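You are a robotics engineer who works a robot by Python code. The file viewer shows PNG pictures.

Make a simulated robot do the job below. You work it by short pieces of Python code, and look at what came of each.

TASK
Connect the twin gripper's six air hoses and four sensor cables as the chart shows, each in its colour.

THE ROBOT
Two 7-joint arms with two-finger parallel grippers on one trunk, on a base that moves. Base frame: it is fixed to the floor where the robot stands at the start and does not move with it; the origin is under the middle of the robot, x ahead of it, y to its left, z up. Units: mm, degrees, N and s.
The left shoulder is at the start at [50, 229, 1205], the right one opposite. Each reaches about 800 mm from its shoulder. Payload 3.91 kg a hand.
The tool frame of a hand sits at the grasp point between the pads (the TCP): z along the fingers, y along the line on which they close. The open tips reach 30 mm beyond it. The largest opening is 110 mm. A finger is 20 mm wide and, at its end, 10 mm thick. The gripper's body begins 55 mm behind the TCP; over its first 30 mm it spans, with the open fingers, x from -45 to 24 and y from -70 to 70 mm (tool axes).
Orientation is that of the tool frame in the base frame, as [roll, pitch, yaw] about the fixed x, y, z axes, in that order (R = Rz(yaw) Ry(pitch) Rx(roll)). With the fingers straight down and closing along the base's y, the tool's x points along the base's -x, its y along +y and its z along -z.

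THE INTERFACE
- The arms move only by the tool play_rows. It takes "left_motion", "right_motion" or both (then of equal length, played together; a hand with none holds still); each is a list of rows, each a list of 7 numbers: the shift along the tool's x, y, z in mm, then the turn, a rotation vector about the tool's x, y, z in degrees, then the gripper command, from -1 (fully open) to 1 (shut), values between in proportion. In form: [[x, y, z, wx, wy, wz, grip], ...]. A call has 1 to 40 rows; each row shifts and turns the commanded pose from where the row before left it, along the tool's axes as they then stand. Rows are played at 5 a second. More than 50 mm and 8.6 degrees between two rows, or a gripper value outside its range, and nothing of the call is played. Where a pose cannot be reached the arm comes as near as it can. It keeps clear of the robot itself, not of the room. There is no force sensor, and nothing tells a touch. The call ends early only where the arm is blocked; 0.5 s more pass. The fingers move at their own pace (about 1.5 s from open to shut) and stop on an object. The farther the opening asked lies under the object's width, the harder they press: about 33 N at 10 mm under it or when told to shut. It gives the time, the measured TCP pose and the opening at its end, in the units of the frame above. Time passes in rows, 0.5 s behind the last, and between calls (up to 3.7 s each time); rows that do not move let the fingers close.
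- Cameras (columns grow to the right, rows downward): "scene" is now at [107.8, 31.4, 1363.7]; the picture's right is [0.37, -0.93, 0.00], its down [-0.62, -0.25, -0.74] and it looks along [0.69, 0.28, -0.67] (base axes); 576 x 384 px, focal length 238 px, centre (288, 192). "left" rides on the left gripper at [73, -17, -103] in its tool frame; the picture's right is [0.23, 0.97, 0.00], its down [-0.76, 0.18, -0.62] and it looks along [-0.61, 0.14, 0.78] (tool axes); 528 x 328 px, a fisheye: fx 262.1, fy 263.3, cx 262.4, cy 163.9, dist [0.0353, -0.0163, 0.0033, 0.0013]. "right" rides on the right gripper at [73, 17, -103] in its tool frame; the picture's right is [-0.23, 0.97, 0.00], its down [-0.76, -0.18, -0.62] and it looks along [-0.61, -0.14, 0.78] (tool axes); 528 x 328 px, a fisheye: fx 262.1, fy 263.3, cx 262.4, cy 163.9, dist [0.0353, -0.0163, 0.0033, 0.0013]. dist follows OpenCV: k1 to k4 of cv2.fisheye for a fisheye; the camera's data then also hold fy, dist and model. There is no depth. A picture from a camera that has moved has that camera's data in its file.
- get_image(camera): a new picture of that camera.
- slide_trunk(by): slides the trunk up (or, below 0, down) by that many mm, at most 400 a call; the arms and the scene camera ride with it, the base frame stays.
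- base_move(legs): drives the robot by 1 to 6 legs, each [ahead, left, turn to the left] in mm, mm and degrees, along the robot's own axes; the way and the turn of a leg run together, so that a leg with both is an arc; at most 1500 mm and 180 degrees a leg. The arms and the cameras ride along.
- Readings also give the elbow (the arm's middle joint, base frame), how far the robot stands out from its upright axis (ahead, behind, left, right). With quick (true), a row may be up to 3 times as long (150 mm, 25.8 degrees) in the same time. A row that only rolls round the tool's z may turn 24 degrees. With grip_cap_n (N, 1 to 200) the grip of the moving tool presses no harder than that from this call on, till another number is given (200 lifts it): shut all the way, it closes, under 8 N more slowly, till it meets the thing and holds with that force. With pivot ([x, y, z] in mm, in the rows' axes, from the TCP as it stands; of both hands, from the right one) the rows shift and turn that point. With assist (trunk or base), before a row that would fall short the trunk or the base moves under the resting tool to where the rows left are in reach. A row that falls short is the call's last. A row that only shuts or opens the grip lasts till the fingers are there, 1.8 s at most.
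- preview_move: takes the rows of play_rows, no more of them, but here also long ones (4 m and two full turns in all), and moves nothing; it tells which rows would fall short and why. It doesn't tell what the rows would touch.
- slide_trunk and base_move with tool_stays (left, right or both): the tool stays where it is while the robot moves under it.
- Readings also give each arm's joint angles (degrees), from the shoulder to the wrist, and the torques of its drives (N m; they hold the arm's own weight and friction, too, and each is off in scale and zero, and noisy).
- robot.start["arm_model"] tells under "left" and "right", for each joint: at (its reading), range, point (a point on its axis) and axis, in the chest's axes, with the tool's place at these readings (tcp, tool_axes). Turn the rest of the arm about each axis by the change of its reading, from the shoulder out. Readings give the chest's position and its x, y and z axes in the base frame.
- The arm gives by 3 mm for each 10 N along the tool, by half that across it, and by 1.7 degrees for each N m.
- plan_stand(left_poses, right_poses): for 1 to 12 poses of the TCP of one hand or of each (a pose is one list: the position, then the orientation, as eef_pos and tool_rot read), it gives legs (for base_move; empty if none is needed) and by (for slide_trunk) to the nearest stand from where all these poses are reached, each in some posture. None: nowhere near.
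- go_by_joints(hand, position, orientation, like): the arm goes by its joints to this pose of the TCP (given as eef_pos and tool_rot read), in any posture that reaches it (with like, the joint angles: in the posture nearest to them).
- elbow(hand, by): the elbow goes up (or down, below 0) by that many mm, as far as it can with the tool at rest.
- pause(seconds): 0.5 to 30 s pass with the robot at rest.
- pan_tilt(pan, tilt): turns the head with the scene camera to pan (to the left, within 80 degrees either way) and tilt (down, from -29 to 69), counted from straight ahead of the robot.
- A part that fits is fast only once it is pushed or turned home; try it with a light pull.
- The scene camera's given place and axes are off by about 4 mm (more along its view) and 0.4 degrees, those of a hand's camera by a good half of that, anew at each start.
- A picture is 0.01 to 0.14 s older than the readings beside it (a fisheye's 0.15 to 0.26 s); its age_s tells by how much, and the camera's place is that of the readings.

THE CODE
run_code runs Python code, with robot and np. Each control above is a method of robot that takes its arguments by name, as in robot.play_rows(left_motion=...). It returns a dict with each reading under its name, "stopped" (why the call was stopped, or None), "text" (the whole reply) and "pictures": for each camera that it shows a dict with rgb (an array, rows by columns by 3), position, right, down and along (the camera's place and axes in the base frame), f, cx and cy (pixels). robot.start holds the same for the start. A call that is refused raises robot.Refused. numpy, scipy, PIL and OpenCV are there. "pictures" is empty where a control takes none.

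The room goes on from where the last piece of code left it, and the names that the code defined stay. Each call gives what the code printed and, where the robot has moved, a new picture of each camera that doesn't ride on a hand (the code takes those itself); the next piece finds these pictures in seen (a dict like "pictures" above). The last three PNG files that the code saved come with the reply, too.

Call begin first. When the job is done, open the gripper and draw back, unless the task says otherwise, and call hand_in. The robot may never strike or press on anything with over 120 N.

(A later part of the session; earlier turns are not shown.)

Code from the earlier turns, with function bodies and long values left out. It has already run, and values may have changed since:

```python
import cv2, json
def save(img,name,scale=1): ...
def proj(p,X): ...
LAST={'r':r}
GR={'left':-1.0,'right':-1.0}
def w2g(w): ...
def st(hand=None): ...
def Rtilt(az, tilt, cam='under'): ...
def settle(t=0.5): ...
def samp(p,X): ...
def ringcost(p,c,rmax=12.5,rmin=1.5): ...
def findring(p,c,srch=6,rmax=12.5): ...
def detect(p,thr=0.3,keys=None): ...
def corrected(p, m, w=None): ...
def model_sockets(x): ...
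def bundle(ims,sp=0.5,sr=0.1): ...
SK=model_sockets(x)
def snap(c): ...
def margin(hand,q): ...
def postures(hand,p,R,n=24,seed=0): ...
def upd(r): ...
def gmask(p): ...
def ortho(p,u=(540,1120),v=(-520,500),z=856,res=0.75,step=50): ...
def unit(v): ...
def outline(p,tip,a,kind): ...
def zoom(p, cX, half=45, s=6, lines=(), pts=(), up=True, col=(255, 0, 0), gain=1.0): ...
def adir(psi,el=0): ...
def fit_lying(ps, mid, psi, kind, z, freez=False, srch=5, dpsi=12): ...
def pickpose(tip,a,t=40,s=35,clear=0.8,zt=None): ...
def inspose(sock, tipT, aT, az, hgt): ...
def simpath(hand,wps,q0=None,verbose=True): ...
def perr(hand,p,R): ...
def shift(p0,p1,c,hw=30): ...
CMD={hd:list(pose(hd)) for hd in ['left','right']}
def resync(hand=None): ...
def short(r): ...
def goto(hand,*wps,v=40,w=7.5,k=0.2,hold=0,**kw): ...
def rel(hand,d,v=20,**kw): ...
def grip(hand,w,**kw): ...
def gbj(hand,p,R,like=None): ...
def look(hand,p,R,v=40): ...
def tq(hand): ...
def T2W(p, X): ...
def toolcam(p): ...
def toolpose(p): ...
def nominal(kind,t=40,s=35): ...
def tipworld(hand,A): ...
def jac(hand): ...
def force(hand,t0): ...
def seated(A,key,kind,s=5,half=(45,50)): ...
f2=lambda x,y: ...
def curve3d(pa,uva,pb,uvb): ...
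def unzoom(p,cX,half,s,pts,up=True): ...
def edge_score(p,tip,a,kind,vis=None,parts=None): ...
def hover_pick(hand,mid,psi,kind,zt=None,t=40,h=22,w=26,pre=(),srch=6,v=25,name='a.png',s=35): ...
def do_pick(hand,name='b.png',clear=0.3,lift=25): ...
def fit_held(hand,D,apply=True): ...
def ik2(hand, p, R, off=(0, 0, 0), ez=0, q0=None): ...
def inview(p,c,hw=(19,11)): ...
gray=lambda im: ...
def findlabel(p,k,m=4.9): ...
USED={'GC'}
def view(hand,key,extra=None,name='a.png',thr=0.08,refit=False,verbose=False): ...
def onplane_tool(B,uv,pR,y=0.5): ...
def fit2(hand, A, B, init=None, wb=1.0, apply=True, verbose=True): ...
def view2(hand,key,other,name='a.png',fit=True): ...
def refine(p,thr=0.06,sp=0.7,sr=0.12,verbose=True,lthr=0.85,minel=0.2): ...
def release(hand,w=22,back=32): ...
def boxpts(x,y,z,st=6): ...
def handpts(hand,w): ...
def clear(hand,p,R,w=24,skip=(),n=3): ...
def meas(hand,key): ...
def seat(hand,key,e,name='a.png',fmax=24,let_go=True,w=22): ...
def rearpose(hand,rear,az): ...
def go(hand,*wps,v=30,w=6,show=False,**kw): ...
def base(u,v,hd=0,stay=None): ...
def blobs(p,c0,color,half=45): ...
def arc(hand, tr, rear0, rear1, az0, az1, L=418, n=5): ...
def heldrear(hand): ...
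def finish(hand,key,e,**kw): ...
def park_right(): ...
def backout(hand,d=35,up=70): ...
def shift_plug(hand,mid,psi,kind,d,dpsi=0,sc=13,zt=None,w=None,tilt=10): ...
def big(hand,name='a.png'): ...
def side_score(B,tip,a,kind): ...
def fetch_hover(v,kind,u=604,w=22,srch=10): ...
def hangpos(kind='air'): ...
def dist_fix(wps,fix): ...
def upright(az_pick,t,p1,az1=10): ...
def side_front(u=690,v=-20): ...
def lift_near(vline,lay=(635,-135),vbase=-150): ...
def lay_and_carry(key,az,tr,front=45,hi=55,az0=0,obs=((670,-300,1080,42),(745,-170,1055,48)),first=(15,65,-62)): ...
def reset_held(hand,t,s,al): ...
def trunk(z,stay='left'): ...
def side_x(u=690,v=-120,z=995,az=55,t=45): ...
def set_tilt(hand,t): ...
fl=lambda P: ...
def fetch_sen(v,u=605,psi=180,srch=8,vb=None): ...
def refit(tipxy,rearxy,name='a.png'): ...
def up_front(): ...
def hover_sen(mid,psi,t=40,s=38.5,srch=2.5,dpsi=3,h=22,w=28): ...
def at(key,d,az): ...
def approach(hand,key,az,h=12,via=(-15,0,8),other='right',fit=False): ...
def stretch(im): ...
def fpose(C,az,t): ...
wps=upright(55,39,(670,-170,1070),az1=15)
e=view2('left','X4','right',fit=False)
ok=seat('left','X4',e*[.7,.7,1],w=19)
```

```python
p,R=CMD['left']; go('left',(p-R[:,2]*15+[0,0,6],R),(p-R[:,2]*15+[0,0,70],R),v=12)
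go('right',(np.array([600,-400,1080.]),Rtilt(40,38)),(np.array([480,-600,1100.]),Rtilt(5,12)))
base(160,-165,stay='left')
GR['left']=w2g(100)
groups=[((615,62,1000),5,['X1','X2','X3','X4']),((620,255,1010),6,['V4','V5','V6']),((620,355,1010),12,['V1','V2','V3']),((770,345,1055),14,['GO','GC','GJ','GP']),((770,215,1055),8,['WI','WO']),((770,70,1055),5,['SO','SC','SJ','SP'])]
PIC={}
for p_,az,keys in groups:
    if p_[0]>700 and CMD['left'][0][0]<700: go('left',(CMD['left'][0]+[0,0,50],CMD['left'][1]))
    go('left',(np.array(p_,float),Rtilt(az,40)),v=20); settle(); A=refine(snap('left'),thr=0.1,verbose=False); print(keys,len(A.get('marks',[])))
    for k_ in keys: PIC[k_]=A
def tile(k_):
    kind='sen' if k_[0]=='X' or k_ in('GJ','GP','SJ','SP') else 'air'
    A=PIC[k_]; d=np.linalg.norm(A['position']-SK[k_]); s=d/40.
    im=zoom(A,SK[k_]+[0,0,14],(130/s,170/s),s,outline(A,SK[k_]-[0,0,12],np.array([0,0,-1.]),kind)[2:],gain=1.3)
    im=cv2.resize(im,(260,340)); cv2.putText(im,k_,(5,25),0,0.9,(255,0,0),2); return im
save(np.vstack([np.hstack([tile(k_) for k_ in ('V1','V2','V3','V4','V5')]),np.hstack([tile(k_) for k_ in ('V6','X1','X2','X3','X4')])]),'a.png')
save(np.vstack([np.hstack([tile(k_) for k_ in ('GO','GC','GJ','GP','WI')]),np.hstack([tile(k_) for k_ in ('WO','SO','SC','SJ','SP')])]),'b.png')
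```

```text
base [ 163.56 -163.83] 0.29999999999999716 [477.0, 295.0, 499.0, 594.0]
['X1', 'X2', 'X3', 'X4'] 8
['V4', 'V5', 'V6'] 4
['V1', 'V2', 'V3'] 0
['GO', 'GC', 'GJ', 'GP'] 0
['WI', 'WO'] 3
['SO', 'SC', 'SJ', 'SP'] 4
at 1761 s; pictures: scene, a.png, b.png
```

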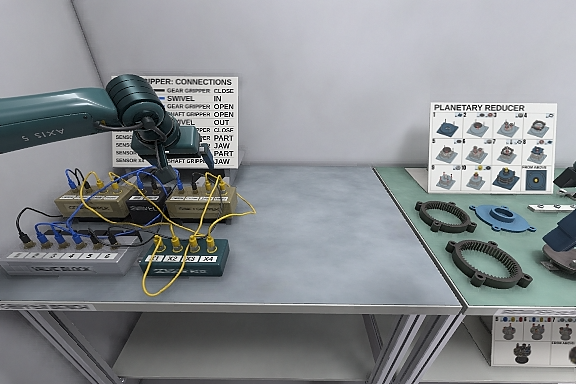

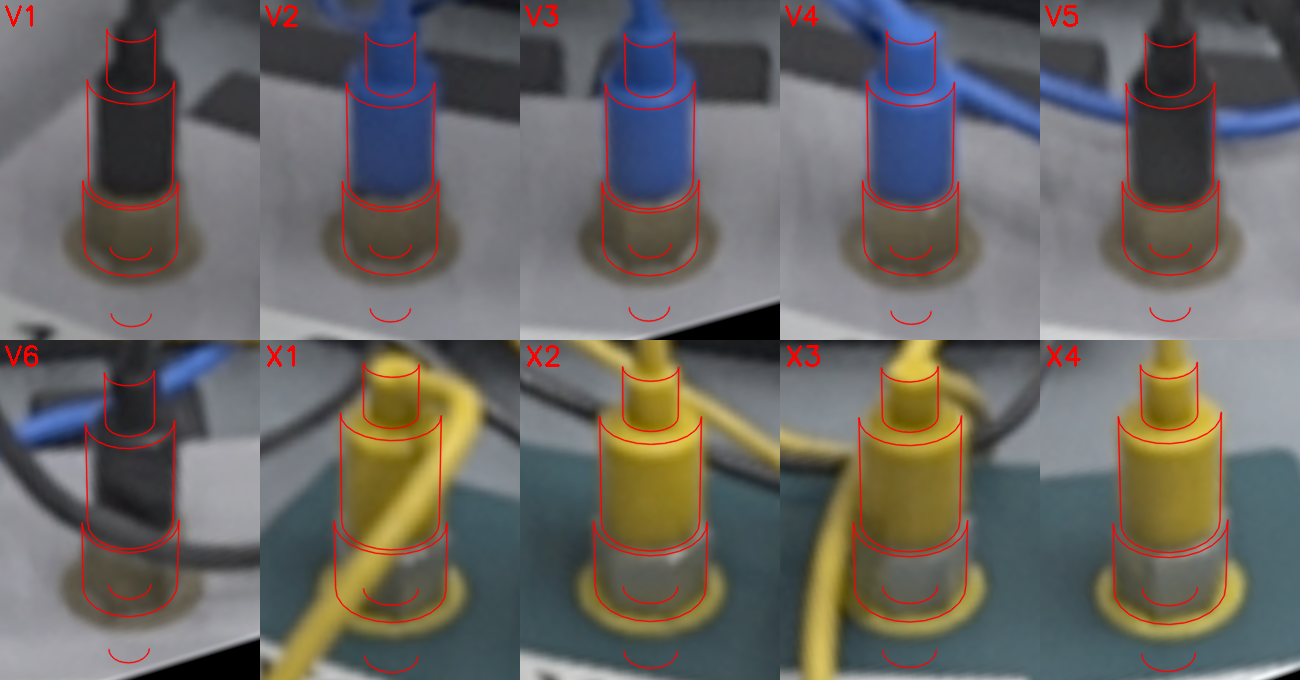

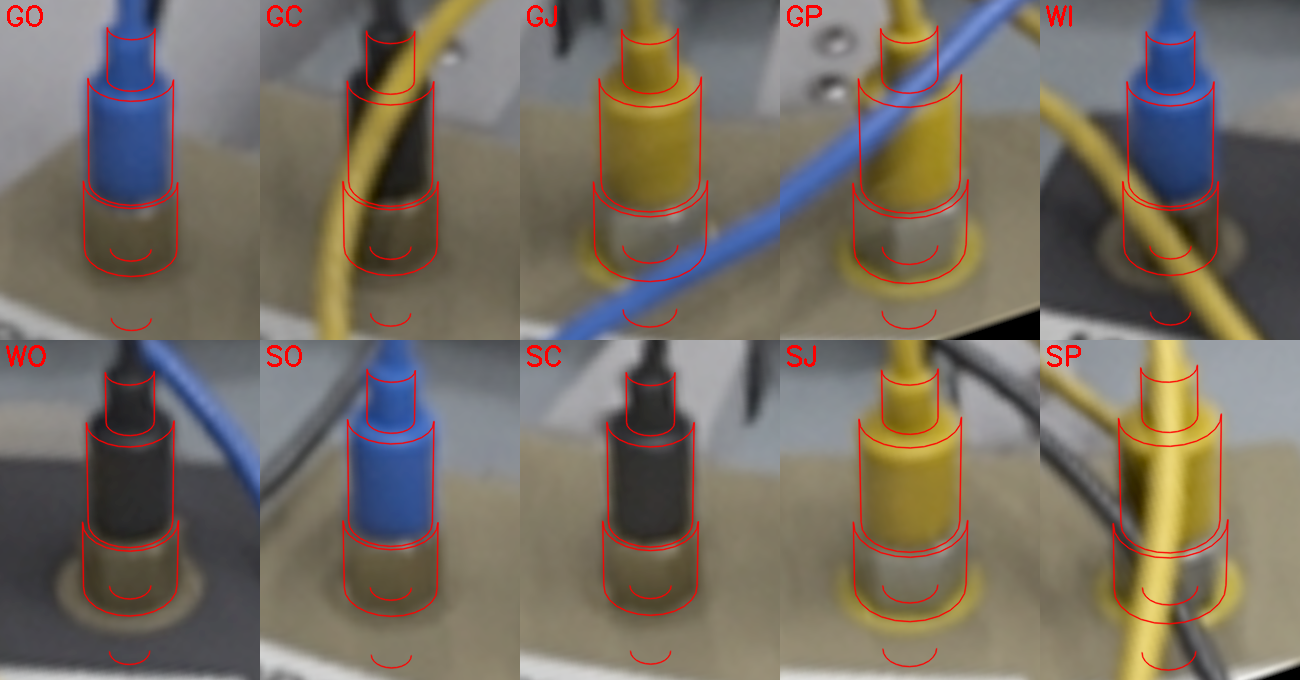

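```python
GR['left']=-1; GR['right']=-1
go('left',(np.array([720,70,1120.]),Rtilt(5,35)),(np.array([600,70,1140.]),Rtilt(5,25)),v=20); settle()
A=snap('left')
go('left',(np.array([480,200,1150.]),Rtilt(5,10)),v=20,show=True)
go('right',(np.array([430,-500,1130.]),Rtilt(0,10)),v=20); grip('right',110); settle(2)
upd(robot.pan_tilt(pan=15,tilt=30)); S=snap('scene'); st()
c=proj(S,np.array([850,210,960.])); x0=int(max(0,c[0]-140)); y0=int(max(0,c[1]-125))
save(cv2.resize(S['rgb'][y0:y0+250,x0:x0+280],None,fx=4,fy=4,interpolation=cv2.INTER_CUBIC),'a.png')
save(cv2.resize(A['rgb'][::-1,::-1],None,fx=2,fy=2,interpolation=cv2.INTER_CUBIC),'b.png')
```

```text
[ 480.  200. 1150.] q [ 147.   78. -105.  116.  -67.  114. -134.] err 0.0 elb [ 257.  365. 1175.] wr [ 447.  197. 1337.]
left p [ 480.66  200.01 1151.6 ] z [ 0.17  0.02 -0.98] x [-0.98 -0.09 -0.18] w 109.8 elb [ 258.39  365.48 1173.4 ] q [139.7, 78.8, -97.2, 117.5, -68.1, 114.7, -132.6]
right p [ 430.37 -500.47 1130.2 ] z [ 0.17  0.   -0.98] x [-0.98 -0.   -0.17] w 110.2 elb [ 249.69 -700.07 1151.6 ] q [137.1, 84.7, -89.3, 129.8, -61.3, 115.7, -127.9]
at 1772 s; pictures: scene, a.png, b.png
```

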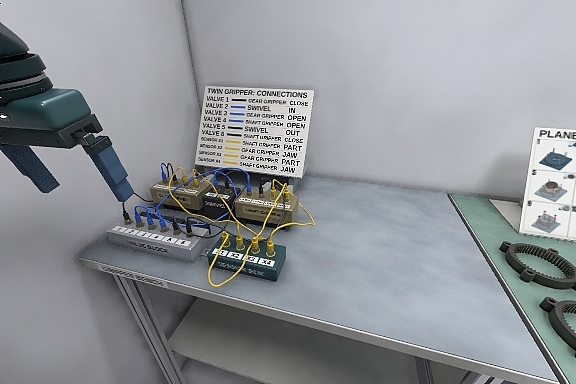

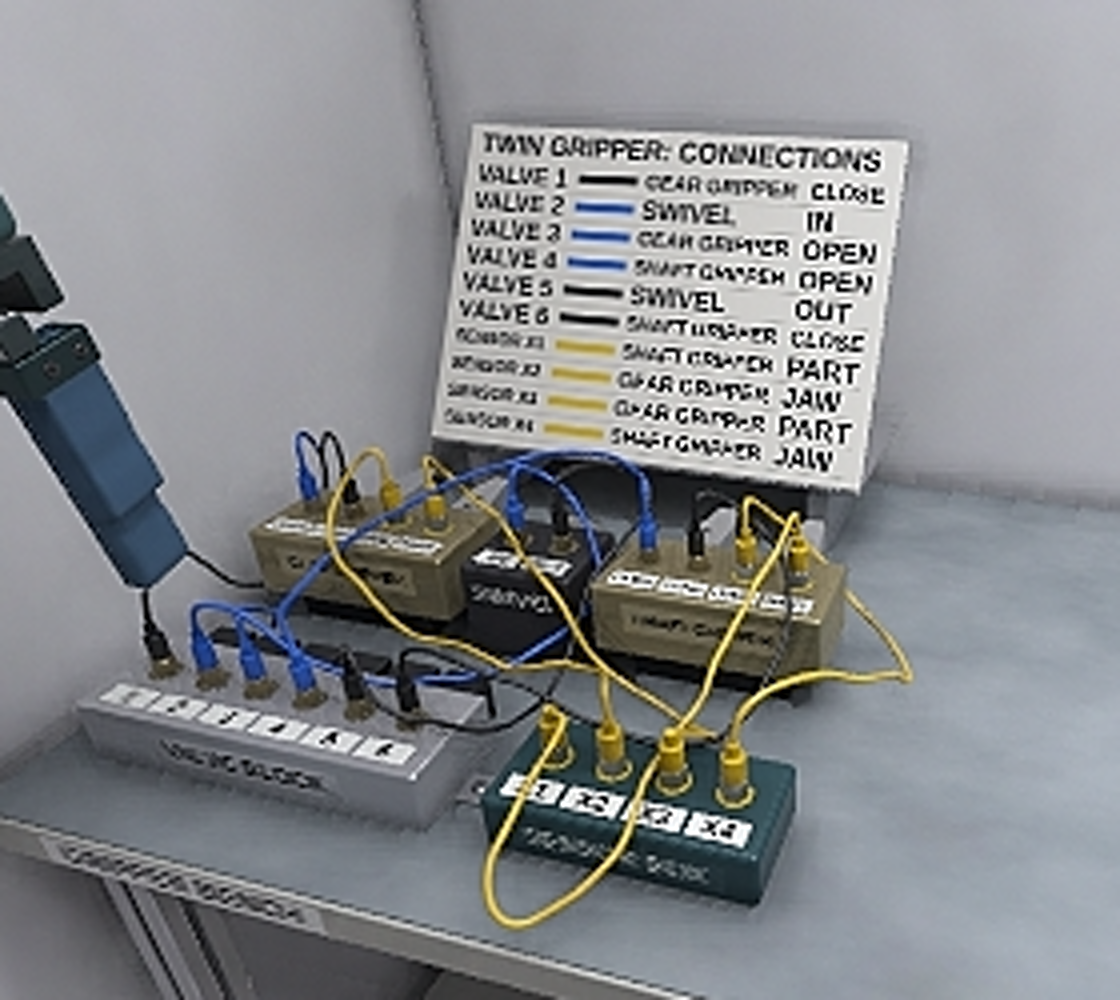

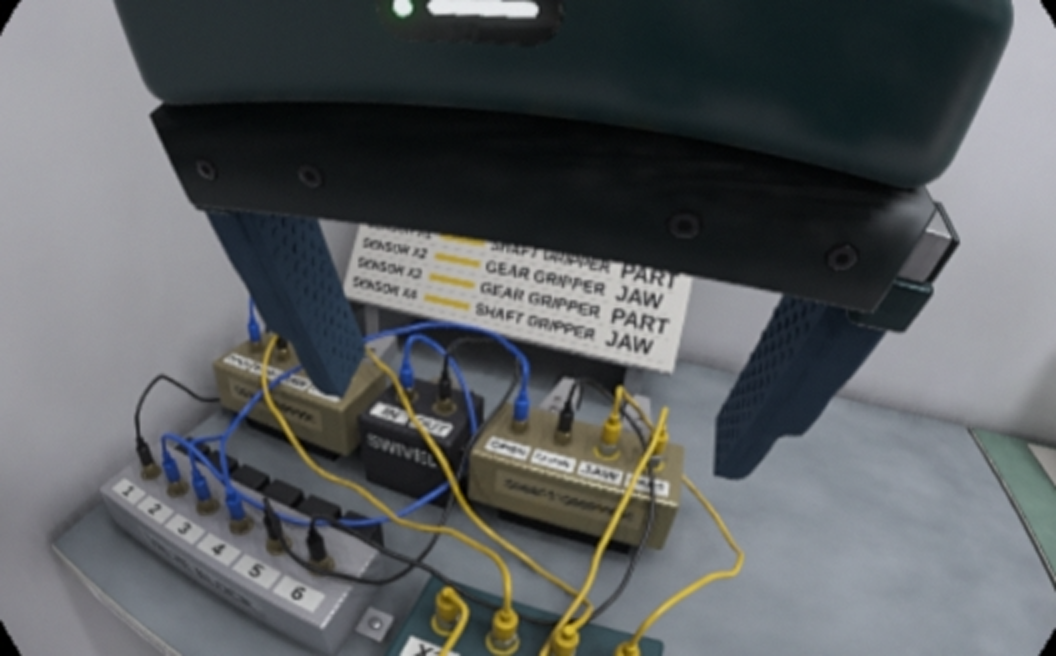

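Request:
hand_in()

```text
Handed in.
```

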